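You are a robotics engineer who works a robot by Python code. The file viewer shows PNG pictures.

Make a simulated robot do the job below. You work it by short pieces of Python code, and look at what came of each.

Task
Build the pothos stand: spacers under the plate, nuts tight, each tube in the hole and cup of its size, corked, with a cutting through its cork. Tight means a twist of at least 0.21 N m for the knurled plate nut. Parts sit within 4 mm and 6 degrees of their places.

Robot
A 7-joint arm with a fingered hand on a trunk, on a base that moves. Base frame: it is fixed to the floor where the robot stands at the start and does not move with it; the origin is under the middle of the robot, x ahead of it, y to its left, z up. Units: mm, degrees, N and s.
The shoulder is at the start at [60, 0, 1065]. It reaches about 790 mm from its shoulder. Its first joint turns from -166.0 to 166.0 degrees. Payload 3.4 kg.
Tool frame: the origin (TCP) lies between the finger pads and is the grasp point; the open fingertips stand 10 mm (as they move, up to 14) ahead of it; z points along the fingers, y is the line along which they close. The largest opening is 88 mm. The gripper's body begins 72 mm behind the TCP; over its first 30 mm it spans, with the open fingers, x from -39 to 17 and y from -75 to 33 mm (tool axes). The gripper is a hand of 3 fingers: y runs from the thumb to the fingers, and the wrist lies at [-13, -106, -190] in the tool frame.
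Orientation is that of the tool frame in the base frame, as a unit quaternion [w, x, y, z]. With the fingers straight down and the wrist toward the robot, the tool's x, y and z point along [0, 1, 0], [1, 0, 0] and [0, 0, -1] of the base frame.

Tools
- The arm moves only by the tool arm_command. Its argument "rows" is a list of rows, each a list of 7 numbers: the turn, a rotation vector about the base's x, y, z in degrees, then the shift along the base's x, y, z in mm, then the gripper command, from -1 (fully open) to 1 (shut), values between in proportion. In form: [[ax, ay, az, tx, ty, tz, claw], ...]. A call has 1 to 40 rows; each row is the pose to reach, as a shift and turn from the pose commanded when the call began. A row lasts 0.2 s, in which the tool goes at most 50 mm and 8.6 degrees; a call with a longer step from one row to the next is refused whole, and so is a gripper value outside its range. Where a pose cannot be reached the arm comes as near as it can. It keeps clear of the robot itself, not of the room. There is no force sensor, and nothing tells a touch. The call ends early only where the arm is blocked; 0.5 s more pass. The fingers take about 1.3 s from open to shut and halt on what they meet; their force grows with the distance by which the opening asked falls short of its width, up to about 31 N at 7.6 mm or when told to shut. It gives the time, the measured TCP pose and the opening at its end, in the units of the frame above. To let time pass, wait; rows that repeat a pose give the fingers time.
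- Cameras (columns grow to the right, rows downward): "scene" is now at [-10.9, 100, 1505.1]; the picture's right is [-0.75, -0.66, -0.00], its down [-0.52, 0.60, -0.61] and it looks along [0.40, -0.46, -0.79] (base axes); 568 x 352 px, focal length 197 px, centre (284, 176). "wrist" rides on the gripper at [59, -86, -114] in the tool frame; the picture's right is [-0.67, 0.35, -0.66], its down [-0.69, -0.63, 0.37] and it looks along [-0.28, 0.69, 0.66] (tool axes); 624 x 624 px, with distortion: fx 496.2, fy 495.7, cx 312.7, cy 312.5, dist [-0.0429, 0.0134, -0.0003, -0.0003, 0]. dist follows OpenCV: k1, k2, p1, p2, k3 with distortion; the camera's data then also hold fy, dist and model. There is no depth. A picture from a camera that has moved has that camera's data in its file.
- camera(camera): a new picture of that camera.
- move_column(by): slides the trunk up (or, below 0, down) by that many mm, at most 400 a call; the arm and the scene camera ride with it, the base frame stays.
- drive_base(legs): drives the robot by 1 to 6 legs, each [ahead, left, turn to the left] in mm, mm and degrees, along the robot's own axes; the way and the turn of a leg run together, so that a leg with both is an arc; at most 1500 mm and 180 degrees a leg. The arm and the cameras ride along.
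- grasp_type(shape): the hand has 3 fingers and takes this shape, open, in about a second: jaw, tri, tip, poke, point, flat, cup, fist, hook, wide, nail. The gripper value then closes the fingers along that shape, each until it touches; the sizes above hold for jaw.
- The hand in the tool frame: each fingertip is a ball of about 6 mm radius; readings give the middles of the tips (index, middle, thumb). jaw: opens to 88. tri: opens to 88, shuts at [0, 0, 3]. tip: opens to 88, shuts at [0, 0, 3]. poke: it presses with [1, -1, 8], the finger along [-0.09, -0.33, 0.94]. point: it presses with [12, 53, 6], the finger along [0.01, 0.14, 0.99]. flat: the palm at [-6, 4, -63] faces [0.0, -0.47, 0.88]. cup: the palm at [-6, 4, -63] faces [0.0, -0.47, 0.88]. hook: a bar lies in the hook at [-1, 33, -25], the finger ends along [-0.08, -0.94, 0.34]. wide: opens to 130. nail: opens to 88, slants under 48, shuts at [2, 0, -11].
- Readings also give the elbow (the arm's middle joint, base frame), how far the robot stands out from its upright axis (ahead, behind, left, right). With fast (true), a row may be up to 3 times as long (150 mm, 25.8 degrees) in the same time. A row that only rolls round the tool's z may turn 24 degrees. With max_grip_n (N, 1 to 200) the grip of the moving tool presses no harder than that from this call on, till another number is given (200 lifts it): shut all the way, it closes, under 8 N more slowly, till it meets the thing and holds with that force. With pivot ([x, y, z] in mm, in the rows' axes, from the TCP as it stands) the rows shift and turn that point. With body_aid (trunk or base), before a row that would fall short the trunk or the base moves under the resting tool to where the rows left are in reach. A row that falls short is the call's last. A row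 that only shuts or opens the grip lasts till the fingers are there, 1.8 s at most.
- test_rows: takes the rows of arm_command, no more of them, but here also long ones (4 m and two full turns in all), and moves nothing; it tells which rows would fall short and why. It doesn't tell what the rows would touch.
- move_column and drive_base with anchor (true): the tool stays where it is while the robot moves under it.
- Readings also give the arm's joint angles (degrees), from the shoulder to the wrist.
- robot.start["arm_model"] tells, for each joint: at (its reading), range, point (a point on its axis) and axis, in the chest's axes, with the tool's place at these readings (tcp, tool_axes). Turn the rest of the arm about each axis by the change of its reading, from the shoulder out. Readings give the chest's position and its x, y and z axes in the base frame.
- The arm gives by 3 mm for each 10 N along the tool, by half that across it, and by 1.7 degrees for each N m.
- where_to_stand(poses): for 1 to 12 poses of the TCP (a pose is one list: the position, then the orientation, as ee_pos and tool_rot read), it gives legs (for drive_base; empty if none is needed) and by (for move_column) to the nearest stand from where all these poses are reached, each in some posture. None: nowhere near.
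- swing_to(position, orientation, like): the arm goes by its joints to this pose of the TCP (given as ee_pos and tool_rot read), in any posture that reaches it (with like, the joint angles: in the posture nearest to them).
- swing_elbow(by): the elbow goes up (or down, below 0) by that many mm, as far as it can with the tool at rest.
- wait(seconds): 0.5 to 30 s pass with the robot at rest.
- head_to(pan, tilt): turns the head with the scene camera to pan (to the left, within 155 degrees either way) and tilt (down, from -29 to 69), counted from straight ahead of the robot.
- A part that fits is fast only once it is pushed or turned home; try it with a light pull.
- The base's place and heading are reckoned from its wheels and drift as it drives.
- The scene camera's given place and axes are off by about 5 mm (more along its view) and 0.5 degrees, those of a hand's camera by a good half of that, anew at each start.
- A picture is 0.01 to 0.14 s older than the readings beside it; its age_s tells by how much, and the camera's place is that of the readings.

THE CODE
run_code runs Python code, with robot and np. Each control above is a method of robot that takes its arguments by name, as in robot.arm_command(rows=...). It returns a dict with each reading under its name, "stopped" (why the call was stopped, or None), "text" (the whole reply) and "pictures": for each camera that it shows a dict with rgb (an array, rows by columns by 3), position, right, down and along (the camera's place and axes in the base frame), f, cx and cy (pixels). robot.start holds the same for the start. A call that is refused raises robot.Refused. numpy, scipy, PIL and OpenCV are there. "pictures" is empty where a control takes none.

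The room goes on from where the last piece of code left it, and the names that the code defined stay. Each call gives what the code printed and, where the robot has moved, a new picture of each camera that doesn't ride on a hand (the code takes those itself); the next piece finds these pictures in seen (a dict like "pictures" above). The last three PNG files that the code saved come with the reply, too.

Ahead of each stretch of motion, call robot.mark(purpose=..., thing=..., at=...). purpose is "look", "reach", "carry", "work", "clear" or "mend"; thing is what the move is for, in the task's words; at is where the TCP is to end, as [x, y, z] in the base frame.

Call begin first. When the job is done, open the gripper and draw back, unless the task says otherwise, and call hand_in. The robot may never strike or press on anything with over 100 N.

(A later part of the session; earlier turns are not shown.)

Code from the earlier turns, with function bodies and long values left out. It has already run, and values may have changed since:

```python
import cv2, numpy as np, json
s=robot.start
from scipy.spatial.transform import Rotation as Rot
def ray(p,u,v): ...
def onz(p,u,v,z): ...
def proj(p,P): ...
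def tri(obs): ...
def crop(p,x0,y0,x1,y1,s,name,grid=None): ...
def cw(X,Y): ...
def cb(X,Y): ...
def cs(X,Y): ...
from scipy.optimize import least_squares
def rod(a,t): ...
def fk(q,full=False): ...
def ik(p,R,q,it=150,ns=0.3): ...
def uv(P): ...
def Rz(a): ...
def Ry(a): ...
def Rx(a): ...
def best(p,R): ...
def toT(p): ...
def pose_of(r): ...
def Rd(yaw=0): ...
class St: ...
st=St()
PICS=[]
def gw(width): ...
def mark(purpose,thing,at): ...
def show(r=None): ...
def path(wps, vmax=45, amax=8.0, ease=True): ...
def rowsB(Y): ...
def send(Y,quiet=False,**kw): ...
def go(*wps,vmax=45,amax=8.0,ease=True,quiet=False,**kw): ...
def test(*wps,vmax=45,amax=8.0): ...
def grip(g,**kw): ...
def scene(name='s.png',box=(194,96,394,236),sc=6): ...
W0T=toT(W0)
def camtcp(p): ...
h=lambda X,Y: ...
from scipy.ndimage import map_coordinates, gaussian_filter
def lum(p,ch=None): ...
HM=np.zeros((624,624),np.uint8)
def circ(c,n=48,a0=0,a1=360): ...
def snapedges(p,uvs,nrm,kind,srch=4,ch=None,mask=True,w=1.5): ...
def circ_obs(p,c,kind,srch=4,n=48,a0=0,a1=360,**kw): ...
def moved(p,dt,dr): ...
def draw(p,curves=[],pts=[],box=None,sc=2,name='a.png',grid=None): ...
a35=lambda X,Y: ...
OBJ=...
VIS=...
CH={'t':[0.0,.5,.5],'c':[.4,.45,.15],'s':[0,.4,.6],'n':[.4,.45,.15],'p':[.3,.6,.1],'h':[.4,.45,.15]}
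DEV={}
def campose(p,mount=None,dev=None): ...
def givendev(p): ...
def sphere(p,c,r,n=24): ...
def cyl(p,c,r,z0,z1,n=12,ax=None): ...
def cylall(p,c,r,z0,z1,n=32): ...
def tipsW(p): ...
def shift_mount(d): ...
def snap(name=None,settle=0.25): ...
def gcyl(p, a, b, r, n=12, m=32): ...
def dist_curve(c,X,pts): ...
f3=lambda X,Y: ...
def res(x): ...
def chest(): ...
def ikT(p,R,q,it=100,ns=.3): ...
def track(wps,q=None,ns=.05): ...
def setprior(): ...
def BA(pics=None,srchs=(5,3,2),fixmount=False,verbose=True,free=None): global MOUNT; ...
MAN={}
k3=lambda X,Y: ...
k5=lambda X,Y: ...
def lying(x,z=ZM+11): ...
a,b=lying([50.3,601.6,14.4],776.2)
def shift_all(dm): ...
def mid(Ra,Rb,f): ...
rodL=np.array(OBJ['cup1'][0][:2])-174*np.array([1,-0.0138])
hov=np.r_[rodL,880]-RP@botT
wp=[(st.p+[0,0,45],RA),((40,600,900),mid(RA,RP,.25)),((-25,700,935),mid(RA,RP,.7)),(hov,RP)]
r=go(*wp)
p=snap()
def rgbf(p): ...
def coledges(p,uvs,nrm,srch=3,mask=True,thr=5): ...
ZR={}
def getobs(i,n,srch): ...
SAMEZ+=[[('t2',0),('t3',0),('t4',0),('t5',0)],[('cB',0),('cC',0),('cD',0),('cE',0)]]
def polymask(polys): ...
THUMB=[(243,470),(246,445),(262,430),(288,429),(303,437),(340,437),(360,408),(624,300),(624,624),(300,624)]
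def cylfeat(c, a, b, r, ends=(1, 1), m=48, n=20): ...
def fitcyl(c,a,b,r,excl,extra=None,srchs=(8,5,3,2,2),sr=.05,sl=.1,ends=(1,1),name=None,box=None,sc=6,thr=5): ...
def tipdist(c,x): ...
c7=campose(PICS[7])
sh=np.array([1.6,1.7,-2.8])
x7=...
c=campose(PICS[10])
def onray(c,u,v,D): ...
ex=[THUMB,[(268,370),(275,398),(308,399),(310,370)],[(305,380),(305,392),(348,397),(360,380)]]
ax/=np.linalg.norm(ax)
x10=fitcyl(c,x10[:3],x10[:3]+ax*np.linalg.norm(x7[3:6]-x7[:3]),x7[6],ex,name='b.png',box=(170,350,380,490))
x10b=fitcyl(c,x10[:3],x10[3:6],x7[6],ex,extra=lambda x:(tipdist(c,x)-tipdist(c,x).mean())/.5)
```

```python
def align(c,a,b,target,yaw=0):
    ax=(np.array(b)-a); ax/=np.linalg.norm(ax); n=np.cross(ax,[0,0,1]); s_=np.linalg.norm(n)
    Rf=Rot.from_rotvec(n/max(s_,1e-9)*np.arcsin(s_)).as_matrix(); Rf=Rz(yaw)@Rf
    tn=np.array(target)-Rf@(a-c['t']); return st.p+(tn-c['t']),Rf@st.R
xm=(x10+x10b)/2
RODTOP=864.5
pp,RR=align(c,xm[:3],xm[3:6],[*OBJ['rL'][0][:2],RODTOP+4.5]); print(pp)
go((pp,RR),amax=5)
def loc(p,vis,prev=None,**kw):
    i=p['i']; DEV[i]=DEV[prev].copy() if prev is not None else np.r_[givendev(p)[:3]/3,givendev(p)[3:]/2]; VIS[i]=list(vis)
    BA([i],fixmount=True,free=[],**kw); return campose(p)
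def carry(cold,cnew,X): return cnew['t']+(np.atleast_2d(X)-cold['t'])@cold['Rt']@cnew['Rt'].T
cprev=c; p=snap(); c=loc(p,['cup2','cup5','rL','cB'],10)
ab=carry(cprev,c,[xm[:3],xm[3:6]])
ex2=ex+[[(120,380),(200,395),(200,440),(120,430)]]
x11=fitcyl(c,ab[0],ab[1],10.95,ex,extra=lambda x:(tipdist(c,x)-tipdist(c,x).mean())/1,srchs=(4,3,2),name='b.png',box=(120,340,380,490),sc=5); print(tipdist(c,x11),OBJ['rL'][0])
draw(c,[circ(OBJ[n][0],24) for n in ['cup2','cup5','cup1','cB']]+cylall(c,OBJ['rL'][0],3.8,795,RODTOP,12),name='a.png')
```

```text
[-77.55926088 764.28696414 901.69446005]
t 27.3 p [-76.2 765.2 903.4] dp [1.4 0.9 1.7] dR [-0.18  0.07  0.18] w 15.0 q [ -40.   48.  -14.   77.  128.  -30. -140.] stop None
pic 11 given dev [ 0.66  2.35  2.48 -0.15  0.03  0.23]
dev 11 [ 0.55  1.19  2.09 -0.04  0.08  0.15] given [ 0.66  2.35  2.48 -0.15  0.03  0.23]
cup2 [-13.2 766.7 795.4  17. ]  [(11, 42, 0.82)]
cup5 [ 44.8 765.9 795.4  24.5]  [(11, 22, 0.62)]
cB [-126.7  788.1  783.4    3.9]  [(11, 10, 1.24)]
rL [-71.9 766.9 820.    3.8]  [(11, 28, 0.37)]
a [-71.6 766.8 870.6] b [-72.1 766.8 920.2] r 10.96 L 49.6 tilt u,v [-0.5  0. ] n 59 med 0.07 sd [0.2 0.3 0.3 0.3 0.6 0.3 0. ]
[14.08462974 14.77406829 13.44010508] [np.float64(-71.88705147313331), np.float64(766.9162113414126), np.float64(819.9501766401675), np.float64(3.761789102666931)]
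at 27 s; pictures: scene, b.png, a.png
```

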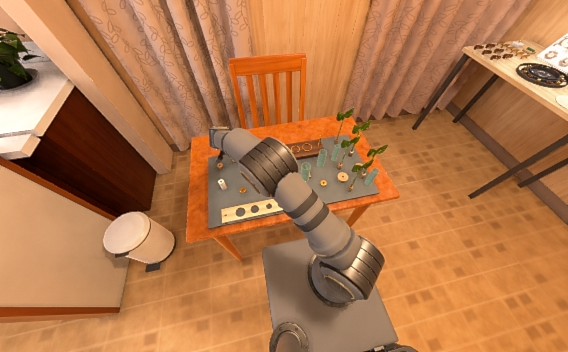

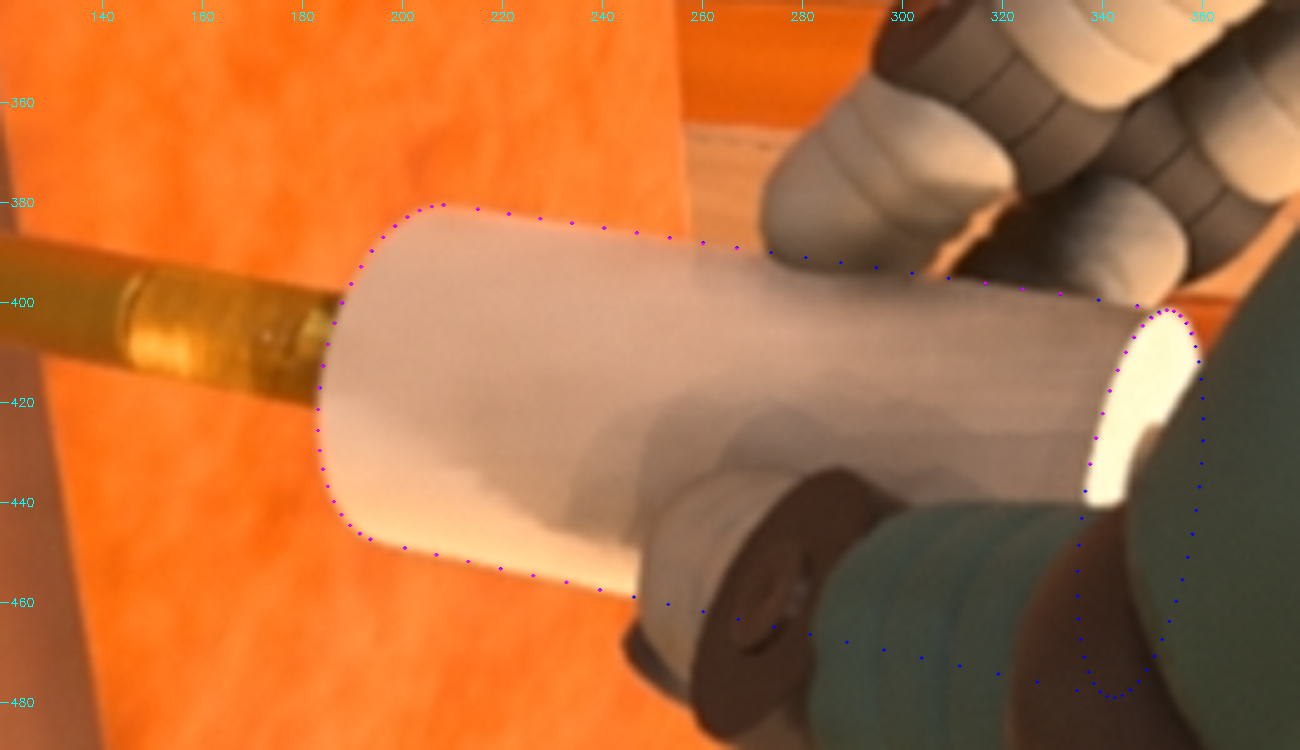

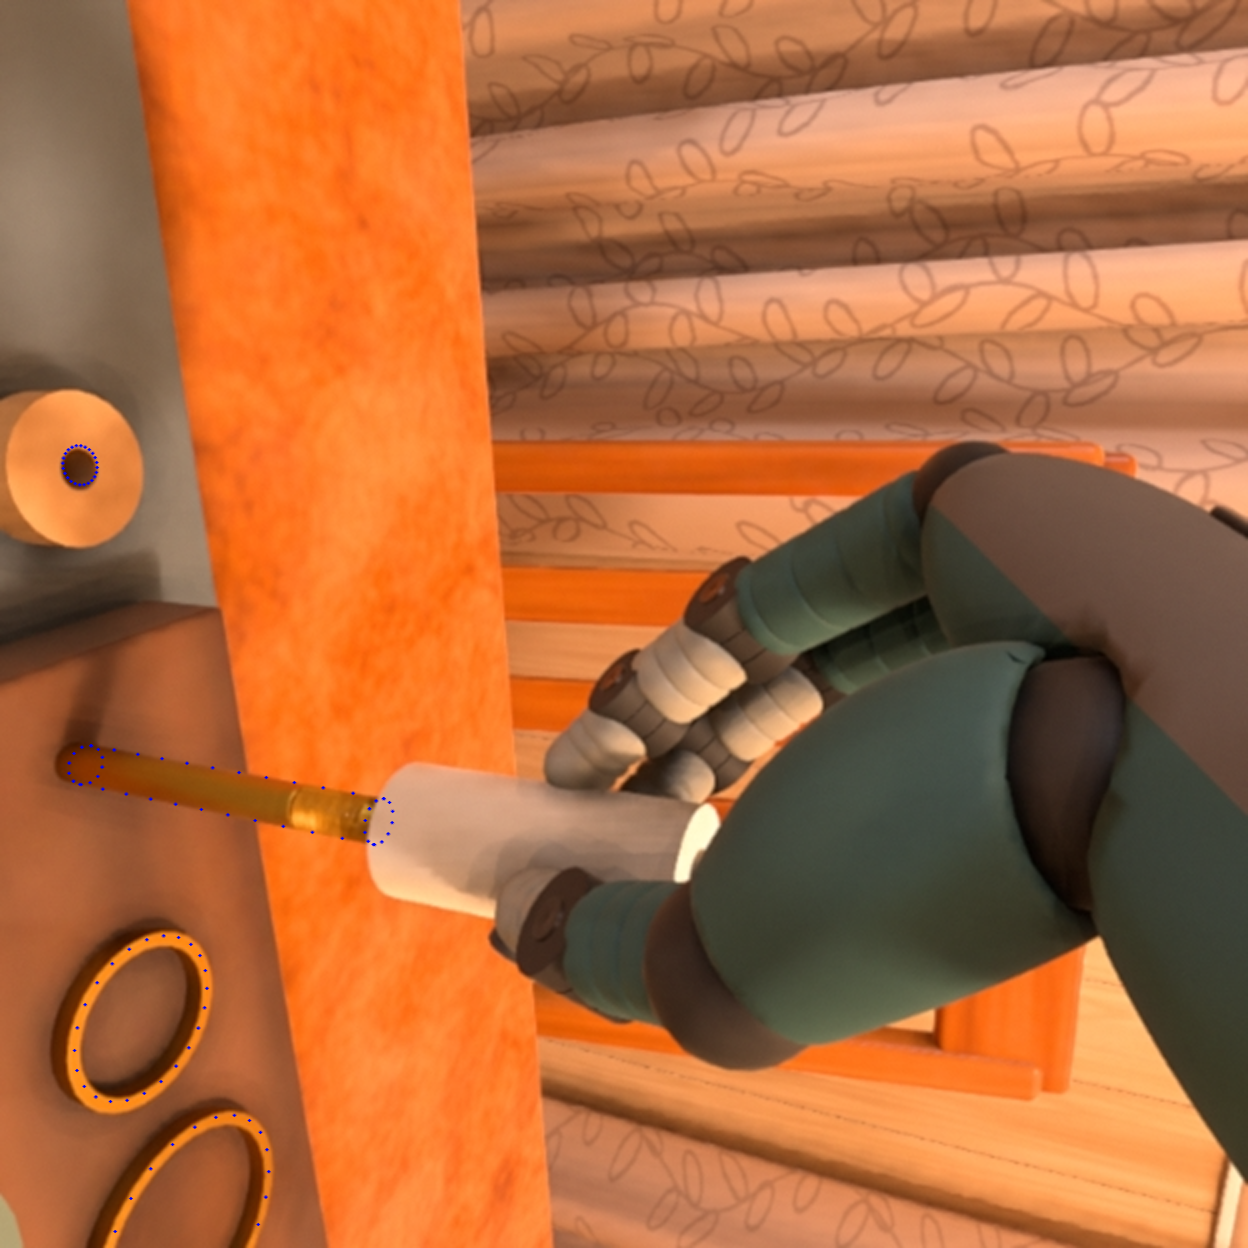

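```python
go((st.p+[-0.2,0.1,-18],st.R),vmax=5)
cprev=c; p=snap(); c=loc(p,['cup2','cup5','rL','cB'],11,verbose=False); print(DEV[p['i']].round(2))
ab=carry(cprev,c,[x11[:3],x11[3:6]]); print(ab.round(1))
x12=fitcyl(c,ab[0],ab[1],10.95,ex,srchs=(4,3,2),name='b.png',box=(120,340,380,490),sc=5); print(tipdist(c,x12))
```

```text
t 28.6 p [-78.2 765.8 884.5] dp [-0.5  1.4  0.8] dR [-0.22 -0.03  0.15] w 14.8 q [ -41.   50.  -14.   77.  126.  -29. -137.] stop None
pic 12 given dev [-0.25  2.96  1.41 -0.22  0.04  0.3 ]
[ 0.79  0.76  1.84 -0.06  0.09  0.18]
[[-71.6 766.4 852.4]
 [-72.  766.5 901.9]]
a [-71.8 765.8 852.5] b [-71.4 766.5 902.1] r 10.94 L 49.6 tilt u,v [0.5 0.9] n 60 med 0.06 sd [0.2 0.3 0.3 0.4 0.7 0.3 0. ]
[14.41663801 14.98637222 13.78320097]
at 29 s; pictures: scene, b.png
```

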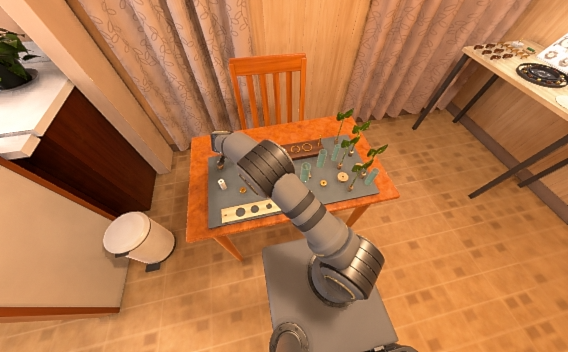

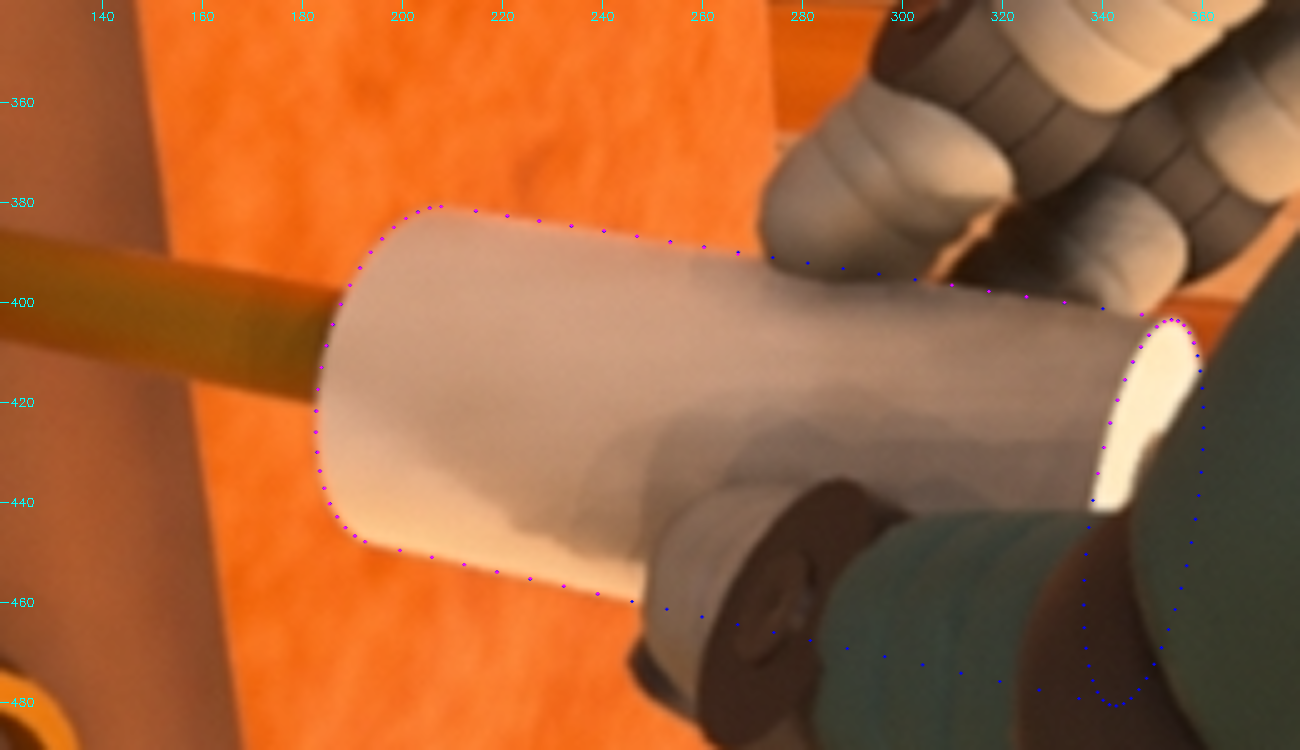

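```python
go((st.p+[0,0.2,-60],st.R),vmax=14)
cprev=c; p=snap(); c=loc(p,['cup2','cup5','cB'],12,verbose=False); print(DEV[p['i']].round(2))
ab=carry(cprev,c,[x12[:3],x12[3:6]]); print(ab.round(1))
x13=fitcyl(c,ab[0],ab[1],10.95,ex,srchs=(4,3,2),name='b.png',box=(120,300,400,520),sc=4)
```

```text
t 30.2 p [-79.6 766.2 824.4] dp [-1.8  1.6  0.7] dR [-0.32  0.01  0.13] w 14.0 q [ -42.   59.  -17.   75.  122.  -25. -128.] stop None
pic 13 given dev [ 0.64  2.72  1.58 -0.29  0.11  0.24]
[-0.85  2.24  1.61 -0.15 -0.01  0.17]
[[-73.4 767.4 792.3]
 [-73.1 768.2 841.9]]
a [-73.  767.7 792.2] b [-73.  767.7 841.8] r 10.95 L 49.6 tilt u,v [-0. -0.] n 60 med 0.08 sd [0.2 0.3 0.3 0.4 0.7 0.3 0. ]
at 30 s; pictures: scene, b.png
```

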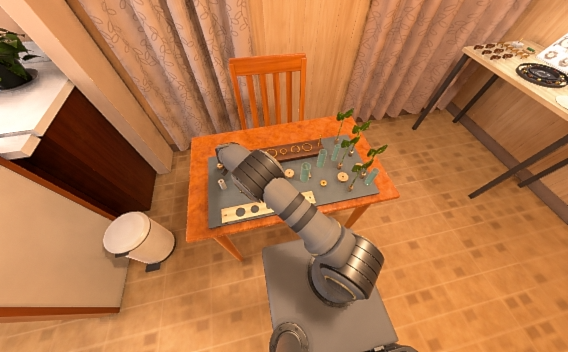

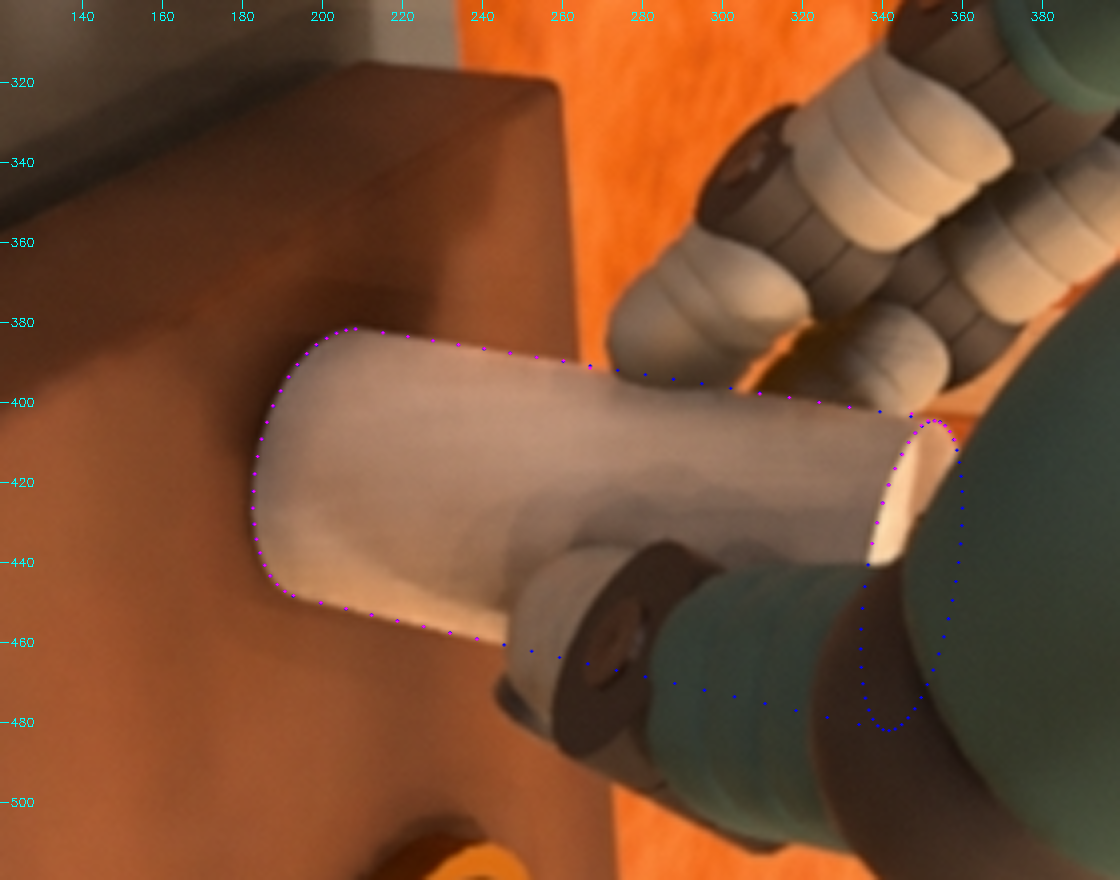

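```python
p=W0T; M=np.array([p['right'],p['down'],p['along']]); u_,_,vt=np.linalg.svd(M); p['right'],p['down'],p['along']=u_@vt
p['tp'],p['tR']=pose_of(s); p['cp'],p['cR']=p['tp'].copy(),p['tR'].copy(); p['tips']=np.array(s['fingertips']); p['i']=iW=len(PICS); p['sig']=12; PICS.append(p)
for ch in CH.values(): lum(p,ch)
for n,a_ in dict(cup2=cw(789,445),cup5=cw(843,545),cup1=cw(897,645),cup3=cw(952,745),t5=cw(703,303),t4=cw(846,765),cC=cw(723,700),cD=cb(555,694),n2=cb(385,455)).items(): MAN[(iW,n)]=np.array(a_)
c0=loc(p,['cup2','cup5','cup1','cup3','t5','t4','cC','cD','n2'],srchs=(2,))
for n in ['cup2','cup5','cup1','cup3','t5','t4']: MAN.pop((iW,n))
c0=loc(p,VIS[iW],iW,srchs=(3,2))
ZM=763.0
for n,a_,z in [('s1',cw(450,97),812.6),('s2',cw(702,548),812.6),('n1',cw(429,305),775),('cA',cw(595,149),783.3),('t1',cb(912,493),857.2),('hL',cw(125,140),769),('hR',cw(544,914),769),('c1',cw(33,100),769),('c2',cw(179,114),769),('c3',cw(618,925),769),('c4',cw(503,974),769)]: print(n,onz(c0,*a_,z).round(1))
for n,a_ in dict(h1=[(1,(2,1060)),(6,(1232,388))],h2=[(1,(273,1061)),(6,(1142,272))],h3=[(1,(225,797)),(6,(894,295))],h4=[(1,(435,812)),(6,(840,203))],h5=[(1,(463,636)),(6,(625,189))]).items():
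    print(n,*tri([(campose(PICS[i]),*h(*q)) for i,q in a_]))
```

```text
dev 14 [ 3.45 -0.09 -1.16  0.3   0.1  -0.56] given [-1.06  0.84  0.97  0.08  0.06 -0.13]
cup2 [-13.2 766.7 795.4  17. ]  [(14, 2, 0.16)]
cup5 [ 44.8 765.9 795.4  24.5]  [(14, 2, 0.06)]
cup1 [102.8 765.1 795.4  14.3]  [(14, 2, 0.2)]
cup3 [160.8 764.3 795.4  19.4]  [(14, 2, 0.19)]
t4 [163.7 612.8 857.2  18.2]  [(14, 2, 0.2)]
t5 [-50.6 679.9 857.2  20.9]  [(14, 2, 0.06)]
cD [325.4 572.4 783.4   3.8]  [(14, 2, 0.19)]
n2 [235.4 566.3 775.1   4.1]  [(14, 2, 0.15)]
cC [101.8 645.5 783.4   3.9]  [(14, 2, 0.32)]
dev 14 [ 4.44  2.64 -0.14 -0.03  0.12 -0.4 ] given [-1.06  0.84  0.97  0.08  0.06 -0.13]
cup2 [-13.2 766.7 795.4  17. ]  [(14, 15, 0.14)]
cup5 [ 44.8 765.9 795.4  24.5]  [(14, 23, 0.1)]
cup1 [102.8 765.1 795.4  14.3]  [(14, 13, 0.13)]
cup3 [160.8 764.3 795.4  19.4]  [(14, 19, 0.09)]
t4 [163.7 612.8 857.2  18.2]  [(14, 22, 0.21)]
t5 [-50.6 679.9 857.2  20.9]  [(14, 21, 0.68)]
cD [325.4 572.4 783.4   3.8]  [(14, 2, 0.07)]
n2 [235.4 566.3 775.1   4.1]  [(14, 2, 0.12)]
cC [101.8 645.5 783.4   3.9]  [(14, 2, 0.23)]
s1 [-189.8  649.   812.6]
s2 [ 41.6 649.9 812.6]
n1 [-110.5  612.3  775. ]
cA [-197.2  759.8  783.3]
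t1 [329.6 684.3 857.2]
hL [-191.9  516.2  769. ]
hR [159.1 514.2 769. ]
c1 [-207.3  487.5  769. ]
c2 [-207.2  546.2  769. ]
c3 [174.5 543.3 769. ]
c4 [174.5 484.7 769. ]
h1 [335.22281176 513.64627604 791.51823881] [array([ 0.4, -0.4]), array([0.5, 0.2])]
h2 [415.6721015  561.77771686 792.08549556] [array([-0.6,  0.9]), array([-0.9, -0.5])]
h3 [335.92473517 631.76057316 792.97274809] [array([-0.3,  0.4]), array([-0.5, -0.3])]
h4 [416.840295   692.09071968 792.34651437] [array([-0.2,  0.3]), array([-0.3, -0.2])]
h5 [377.2681881  781.66643483 792.51523553] [array([-0.2,  0.3]), array([-0.4, -0.3])]
at 30 s; pictures: none, as the robot has not moved
```

```python
for n in ('s2','s2h'):
    OBJ.pop(n); VIS[3].remove(n)
SAMEZ=[g for g in SAMEZ if g[0][0]!='s2']
S1p=np.array([-189.8,649.,812.6])
mark('clear','spacer',st.p+[-15,-6,45])
grip(gw(42),quiet=True)
w1=st.p-st.R[:,2]*30+[0,0,18]
tg=S1p+[-2,-0.5,38]
wp=[(w1,st.R,gw(46)),((-140,715,885),mid(st.R,Rd(-10),.5),gw(55)),(tg,Rd(-10),gw(62))]
print(track(wp).round()[::2])
mark('reach','spacer',S1p-[0,0,8])
go(*wp,vmax=35)
p=snap(); c=campose(p)
draw(c,cylall(c,S1p,11,ZM,812.6)+[circ(OBJ[n][0],24) for n in ['cup2','cup5','cB','t5']]+cylall(c,OBJ['rL'][0],11,790.5,840)+[circ([-197.2,759.8,783.3,3.9],12),circ([-110.5,612.3,775,4],12)],name='a.png')
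```

```text
[[ -41.   56.  -14.   76.  120.  -27. -128.    0.]
 [ -40.   50.   -6.   77.  122.  -35. -126.    0.]
 [ -38.   47.   -1.   79.  124.  -39. -114.    0.]
 [ -40.   45.    2.   84.  124.  -39.  -97.    0.]
 [ -42.   45.    4.   87.  122.  -38.  -83.    0.]]
t 33.8 p [-191.5  649.1  850.9] dp [0.3 0.6 0.3] dR [ 0.04 -0.32  0.07] w 60.6 q [-56.  46. -15.  87. 141. -32. -94.] stop None
pic 15 given dev [ 0.4  -0.23  2.62  0.13 -0.19  0.11]
at 34 s; pictures: scene, a.png
```

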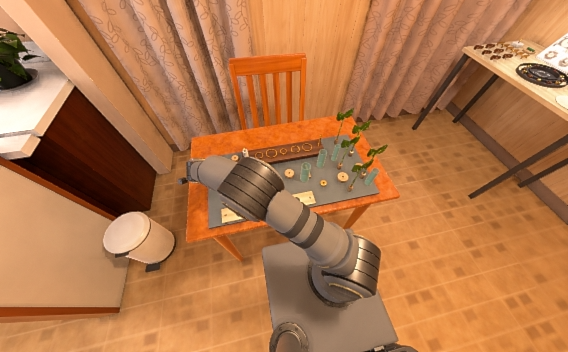

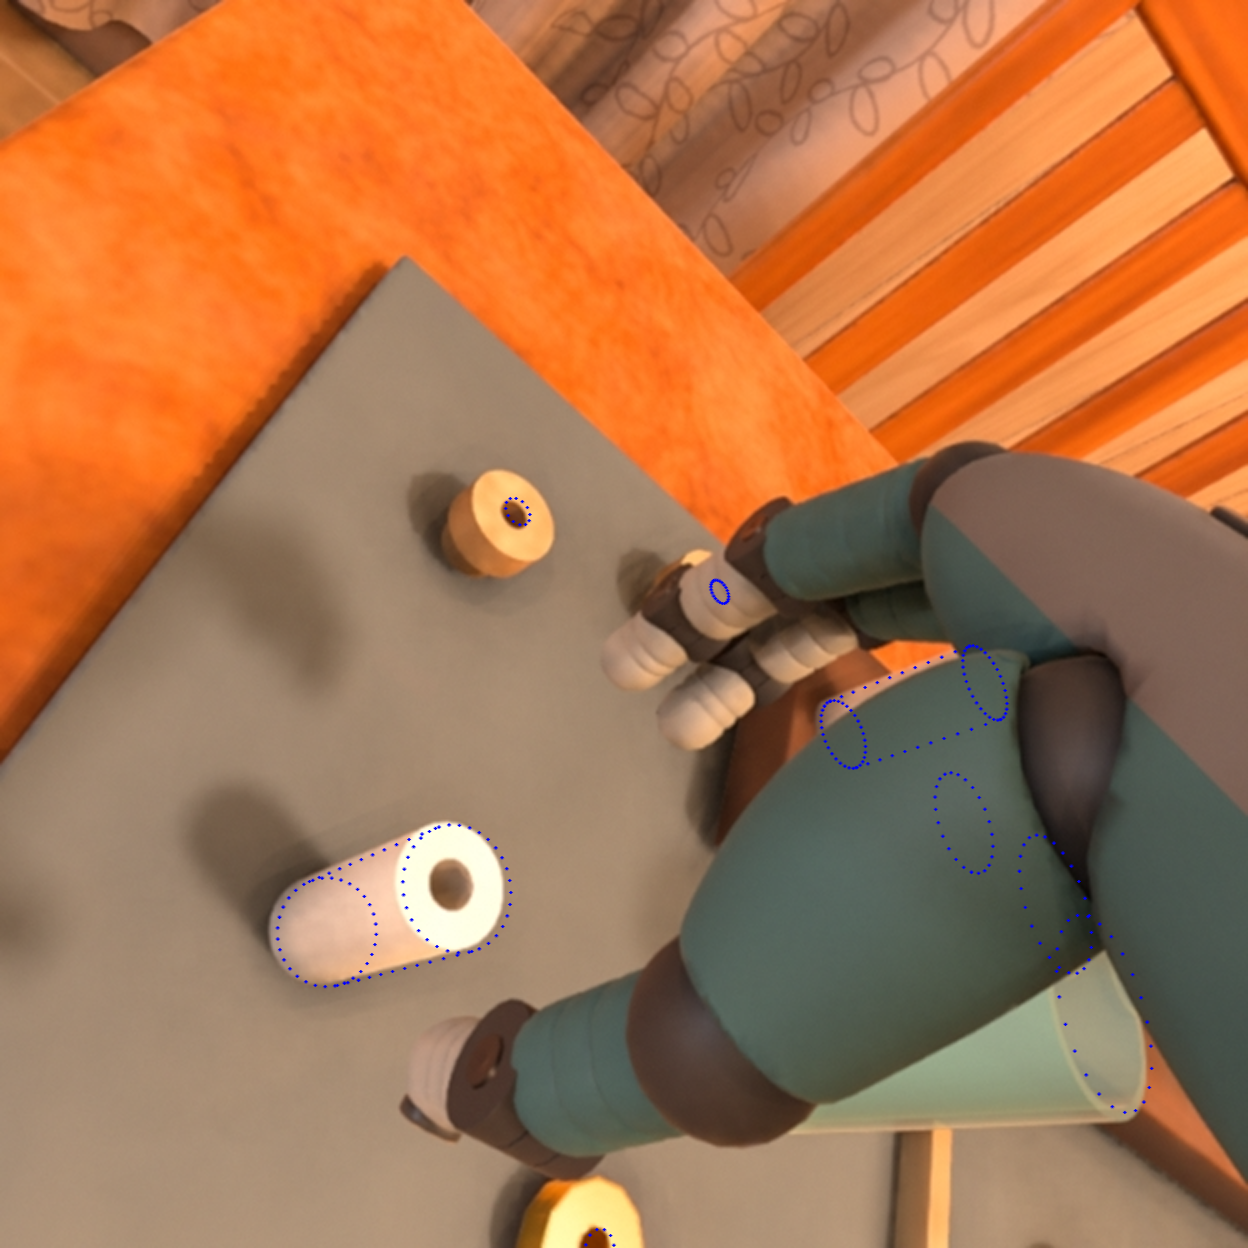

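```python
OBJ['cA']=[[-197.2,759.8,783.3,3.9],'in']; MAN[(iW,'cA')]=np.array(cw(595,149)); VIS[iW].append('cA')
DEV[15]=np.r_[givendev(p)[:3]/3+(p['tp']-p['cp'])/3,givendev(p)[3:]/2]; c=campose(p)
def standing(x): return np.r_[(x[:2]-x[3:5])/.02]
xs=fitcyl(c,[-191,649,ZM],[-191,649,812.6],10.95,[],extra=standing,name='a.png',box=(120,400,270,500),sc=7)
print(DEV[15])
```

```text
a [-191.2  648.8  764.2] b [-191.2  648.8  813.8] r 10.93 L 49.6 tilt u,v [ 0. -0.] n 112 med 0.09 sd [0.2 0.2 0.5 0.2 0.2 0.5 0. ]
[ 0.21965018  0.12761829  0.97224285  0.06525866 -0.09659807  0.05362178]
at 34 s; pictures: a.png
```

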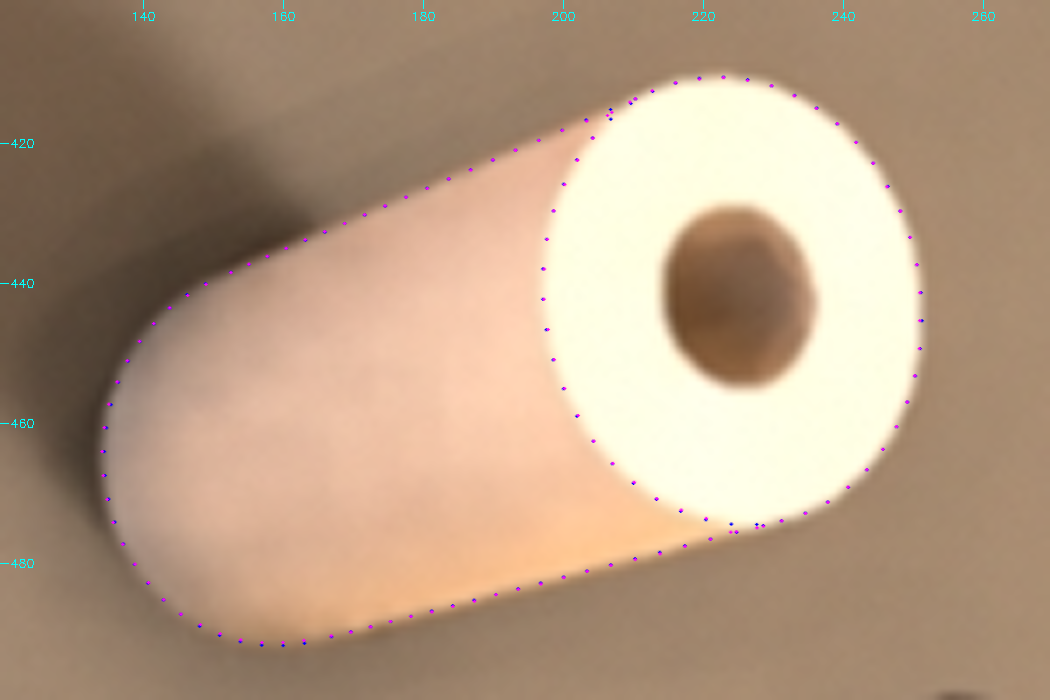

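```python
def grasp_tcp(c,xy,z,R,off=(-1.5,0.3,0)):
    t=np.array([xy[0],xy[1],z])-R@np.array(off); return t-(c['t']-st.p)
tcp=grasp_tcp(c,xs[:2],803,st.R); print(tcp)
go((tcp+[0,0,30],st.R,gw(60)),(tcp,st.R,gw(50)),vmax=20,quiet=True)
r=grip(1.0,max_grip_n=10); print(r['fingertips'])
p=snap(); DEV[p['i']]=DEV[15].copy(); c=campose(p)
draw(c,gcyl(c,xs[:3],xs[3:6],11)+[sphere(c,x,6) for x in tipsW(c)]+[circ(OBJ['cA'][0],12)],box=(160,180,400,540),sc=3.5,name='a.png',grid=20)
rR=np.array(OBJ['rR'][0][:2])
for yaw in (-45,-30,-10):
    wp=[(st.p+[0,0,60],st.R),((-120,690,925),Rd(-15)),((150,745,935),Rd(yaw)),((*rR,915),Rd(yaw))]
    T=track(wp); print(yaw); print(T.round()[::3]); test(*wp)
```

```text
[-192.94315295  648.65561556  802.02775715]
t 37.3 p [-193.   649.4  802. ] dp [-0.   0.7 -0. ] dR [0.14 0.18 0.22] w 13.8 q [-56.  53. -16.  85. 138. -27. -87.] stop None
[[6.8, 9.6, 3.4], [-9.3, 14.0, 3.3], [0.9, -13.5, 1.6]]
pic 16 given dev [-0.89  1.55  0.77  0.21  0.14  0.18]
-45
[[ -54.   50.  -13.   86.  136.  -30.  -87.    0.]
 [ -39.   36.   -2.   88.  135.  -39.  -98.    0.]
 [ -25.   32.    0.   91.  134.  -41.  -97.    0.]
 [ -10.   33.    2.   90.  133.  -43.  -96.    0.]
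 [   9.   37.    7.   85.  132.  -37. -107.    0.]]
every row is in reach
fingertips at the last pose, as now bent (base frame): [[608.0, -557.0, 913.0], [595.0, -565.0, 912.0], [594.0, -536.0, 914.0]]
-30
[[ -54.   50.  -13.   86.  136.  -30.  -87.    0.]
 [ -39.   36.   -2.   88.  135.  -39.  -98.    0.]
 [ -23.   31.    1.   94.  133.  -37. -101.    0.]
 [  -5.   30.    5.   95.  133.  -33. -108.    0.]
 [  18.   35.   15.   89.  133.  -28. -123.    0.]]
every row is in reach
fingertips at the last pose, as now bent (base frame): [[609.0, -554.0, 913.0], [599.0, -565.0, 912.0], [591.0, -538.0, 914.0]]
-10
[[ -54.   50.  -13.   86.  136.  -30.  -87.    0.]
 [ -39.   36.   -2.   88.  135.  -40.  -98.    0.]
 [ -19.   29.    4.   96.  133.  -31. -110.    0.]
 [  10.   29.   18.   98.  136.  -23. -131.    0.]
 [  40.   40.   38.   89.  132.  -25. -149.    0.]]
every row is in reach
fingertips at the last pose, as now bent (base frame): [[610.0, -550.0, 913.0], [605.0, -564.0, 912.0], [587.0, -541.0, 914.0]]
at 37 s; pictures: scene, a.png
```

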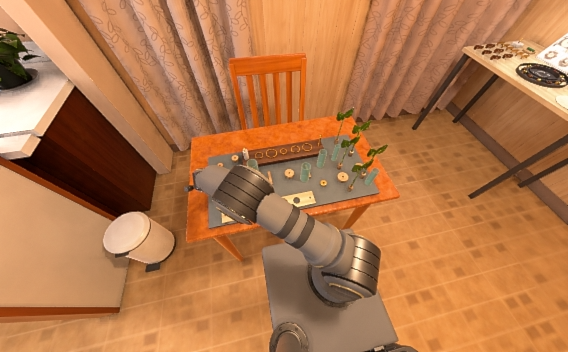

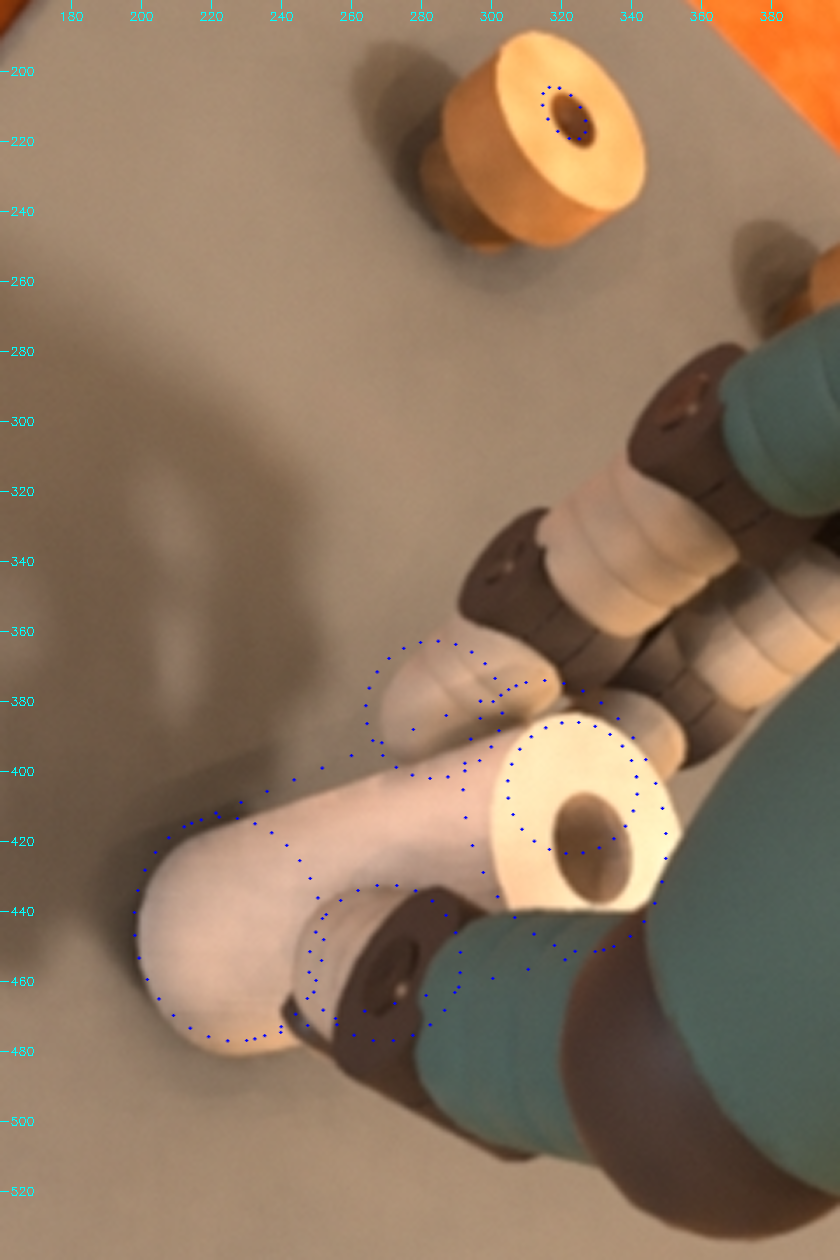

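```python
c0_,c1_=campose(PICS[0]),campose(PICS[1])
LV={}
for n,a_,b_ in [('h1j',(410,585),(90,1036)),('h1l',(379,344),(32,920)),('h1r',(628,549),(295,1098)),('h3j',(680,420),(362,720)),('h3l',(679,212),(361,594)),('h3r',(875,388),(537,738)),
 ('h2j',(765,740),(432,1038)),('h2l',(780,547),(452,950)),('h4j',(945,537),(592,737)),('h4l',(968,365),(613,634)),('h4r',(1138,508),(756,748)),('h5j',(975,360),(617,547)),('h5l',(1005,190),(640,438))]:
    X,e=tri([(c0_,*a35(*a_)),(c1_,*h(*b_))]); LV[n]=X; print(n,X.round(0),e)
print(onz(c0_,*a35(985,722),LV['h4r'][2]).round(),onz(c0_,*a35(1155,329),LV['h4r'][2]).round())
crop(PICS[1],130,200,400,420,5,'a.png',20)
```

```text
h1j [332. 510. 912.] [array([-0.5, -0.2]), array([0.9, 0. ])]
h1l [299. 511. 959.] [array([0.1, 0.1]), array([-0.3, -0. ])]
h1r [365. 510. 970.] [array([0.2, 0. ]), array([-0.3,  0. ])]
h3j [338. 629. 913.] [array([-0.5, -0.1]), array([0.7, 0. ])]
h3l [305. 630. 960.] [array([0.2, 0. ]), array([-0.3, -0. ])]
h3r [372. 629. 969.] [array([ 0., -0.]), array([-0.,  0.])]
h2j [417. 563. 909.] [array([-0.7, -0. ]), array([ 1.1, -0. ])]
h2l [385. 565. 959.] [array([0.3, 0. ]), array([-0.6,  0. ])]
h4j [415. 693. 910.] [array([ 0.8, -0.1]), array([-1.2,  0.1])]
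h4l [382. 697. 956.] [array([ 0.2, -0. ]), array([-0.3,  0. ])]
h4r [448. 694. 970.] [array([ 0.6, -0.1]), array([-0.8,  0.2])]
h5j [380. 781. 912.] [array([ 1.5, -0.2]), array([-2.1,  0.3])]
h5l [348. 786. 958.] [array([ 0.3, -0.1]), array([-0.5,  0.1])]
[451. 562. 970.] [414. 781. 970.]
at 37 s; pictures: a.png
```

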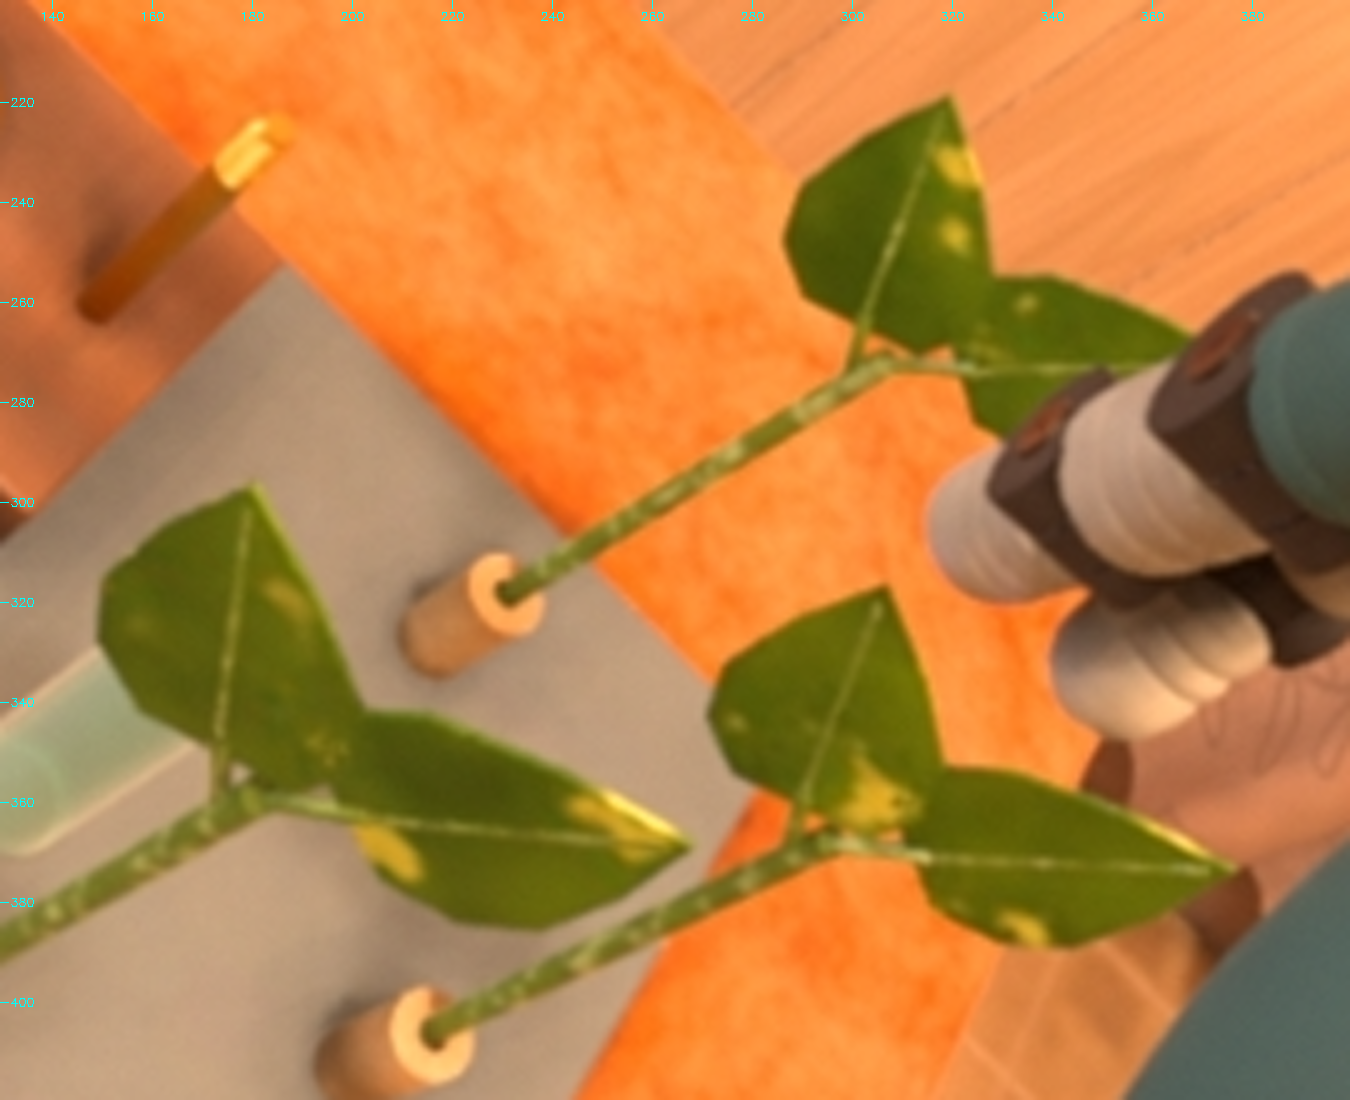

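```python
mark('carry','spacer',(*rR,830))
wp=[(st.p+[0,0,55],st.R),((-120,685,920),Rd(-15)),((150,745,935),Rd(-35)),((*(rR-(Rd(-35)@[-1.5,0,0])[:2]),917),Rd(-35))]
r=go(*wp); print(r['fingertips'])
p=snap(); c=loc(p,['cup4','rR','cup3'])
exV=[[(243,470),(243,445),(262,429),(288,429),(303,437),(340,437),(356,412),(624,300),(624,624),(300,624),(240,485)]]
a_=c['t']+c['Rt']@[-1.5,-1,39]; b_=c['t']+c['Rt']@[-3.5,-2,-10.6]
x17=fitcyl(c,a_,b_,10.95,exV,name='b.png',box=(150,350,380,500),sc=5); print(tipdist(c,x17))
draw(c,[circ(OBJ[n][0],24) for n in ['cup4','cup3','t3']]+cylall(c,OBJ['rR'][0],3.8,790.5,RODTOP,12),name='a.png')
```

```text
t 40.6 p [275.3 764.3 915.1] dp [-0.8  0.7 -1.9] dR [ 0.11  0.23 -0.01] w 13.6 q [  17.   40.    7.   82.  142.  -28. -129.] stop None
[[5.3, 8.7, 3.1], [-10.5, 12.6, 3.3], [-0.2, -14.3, 2.1]]
pic 17 given dev [ 1.17  1.3  -0.45  0.32  0.27  0.02]
dev 17 [ 0.84  0.2  -0.76  0.14  0.12  0.04] given [ 1.17  1.3  -0.45  0.32  0.27  0.02]
cup4 [218.6 763.5 795.4  21.8]  [(17, 18, 0.48)]
rR [277.4 762.8 820.5   3.8]  [(17, 27, 0.26)]
a [278.1 761.9 878.5] b [280.  759.3 928. ] r 10.96 L 49.6 tilt u,v [ 2.3 -3.1] n 66 med 0.12 sd [0.3 0.1 0.6 0.5 0.2 0.6 0. ]
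[14.07600727 15.61849018 13.22587185]
at 41 s; pictures: scene, b.png, a.png
```

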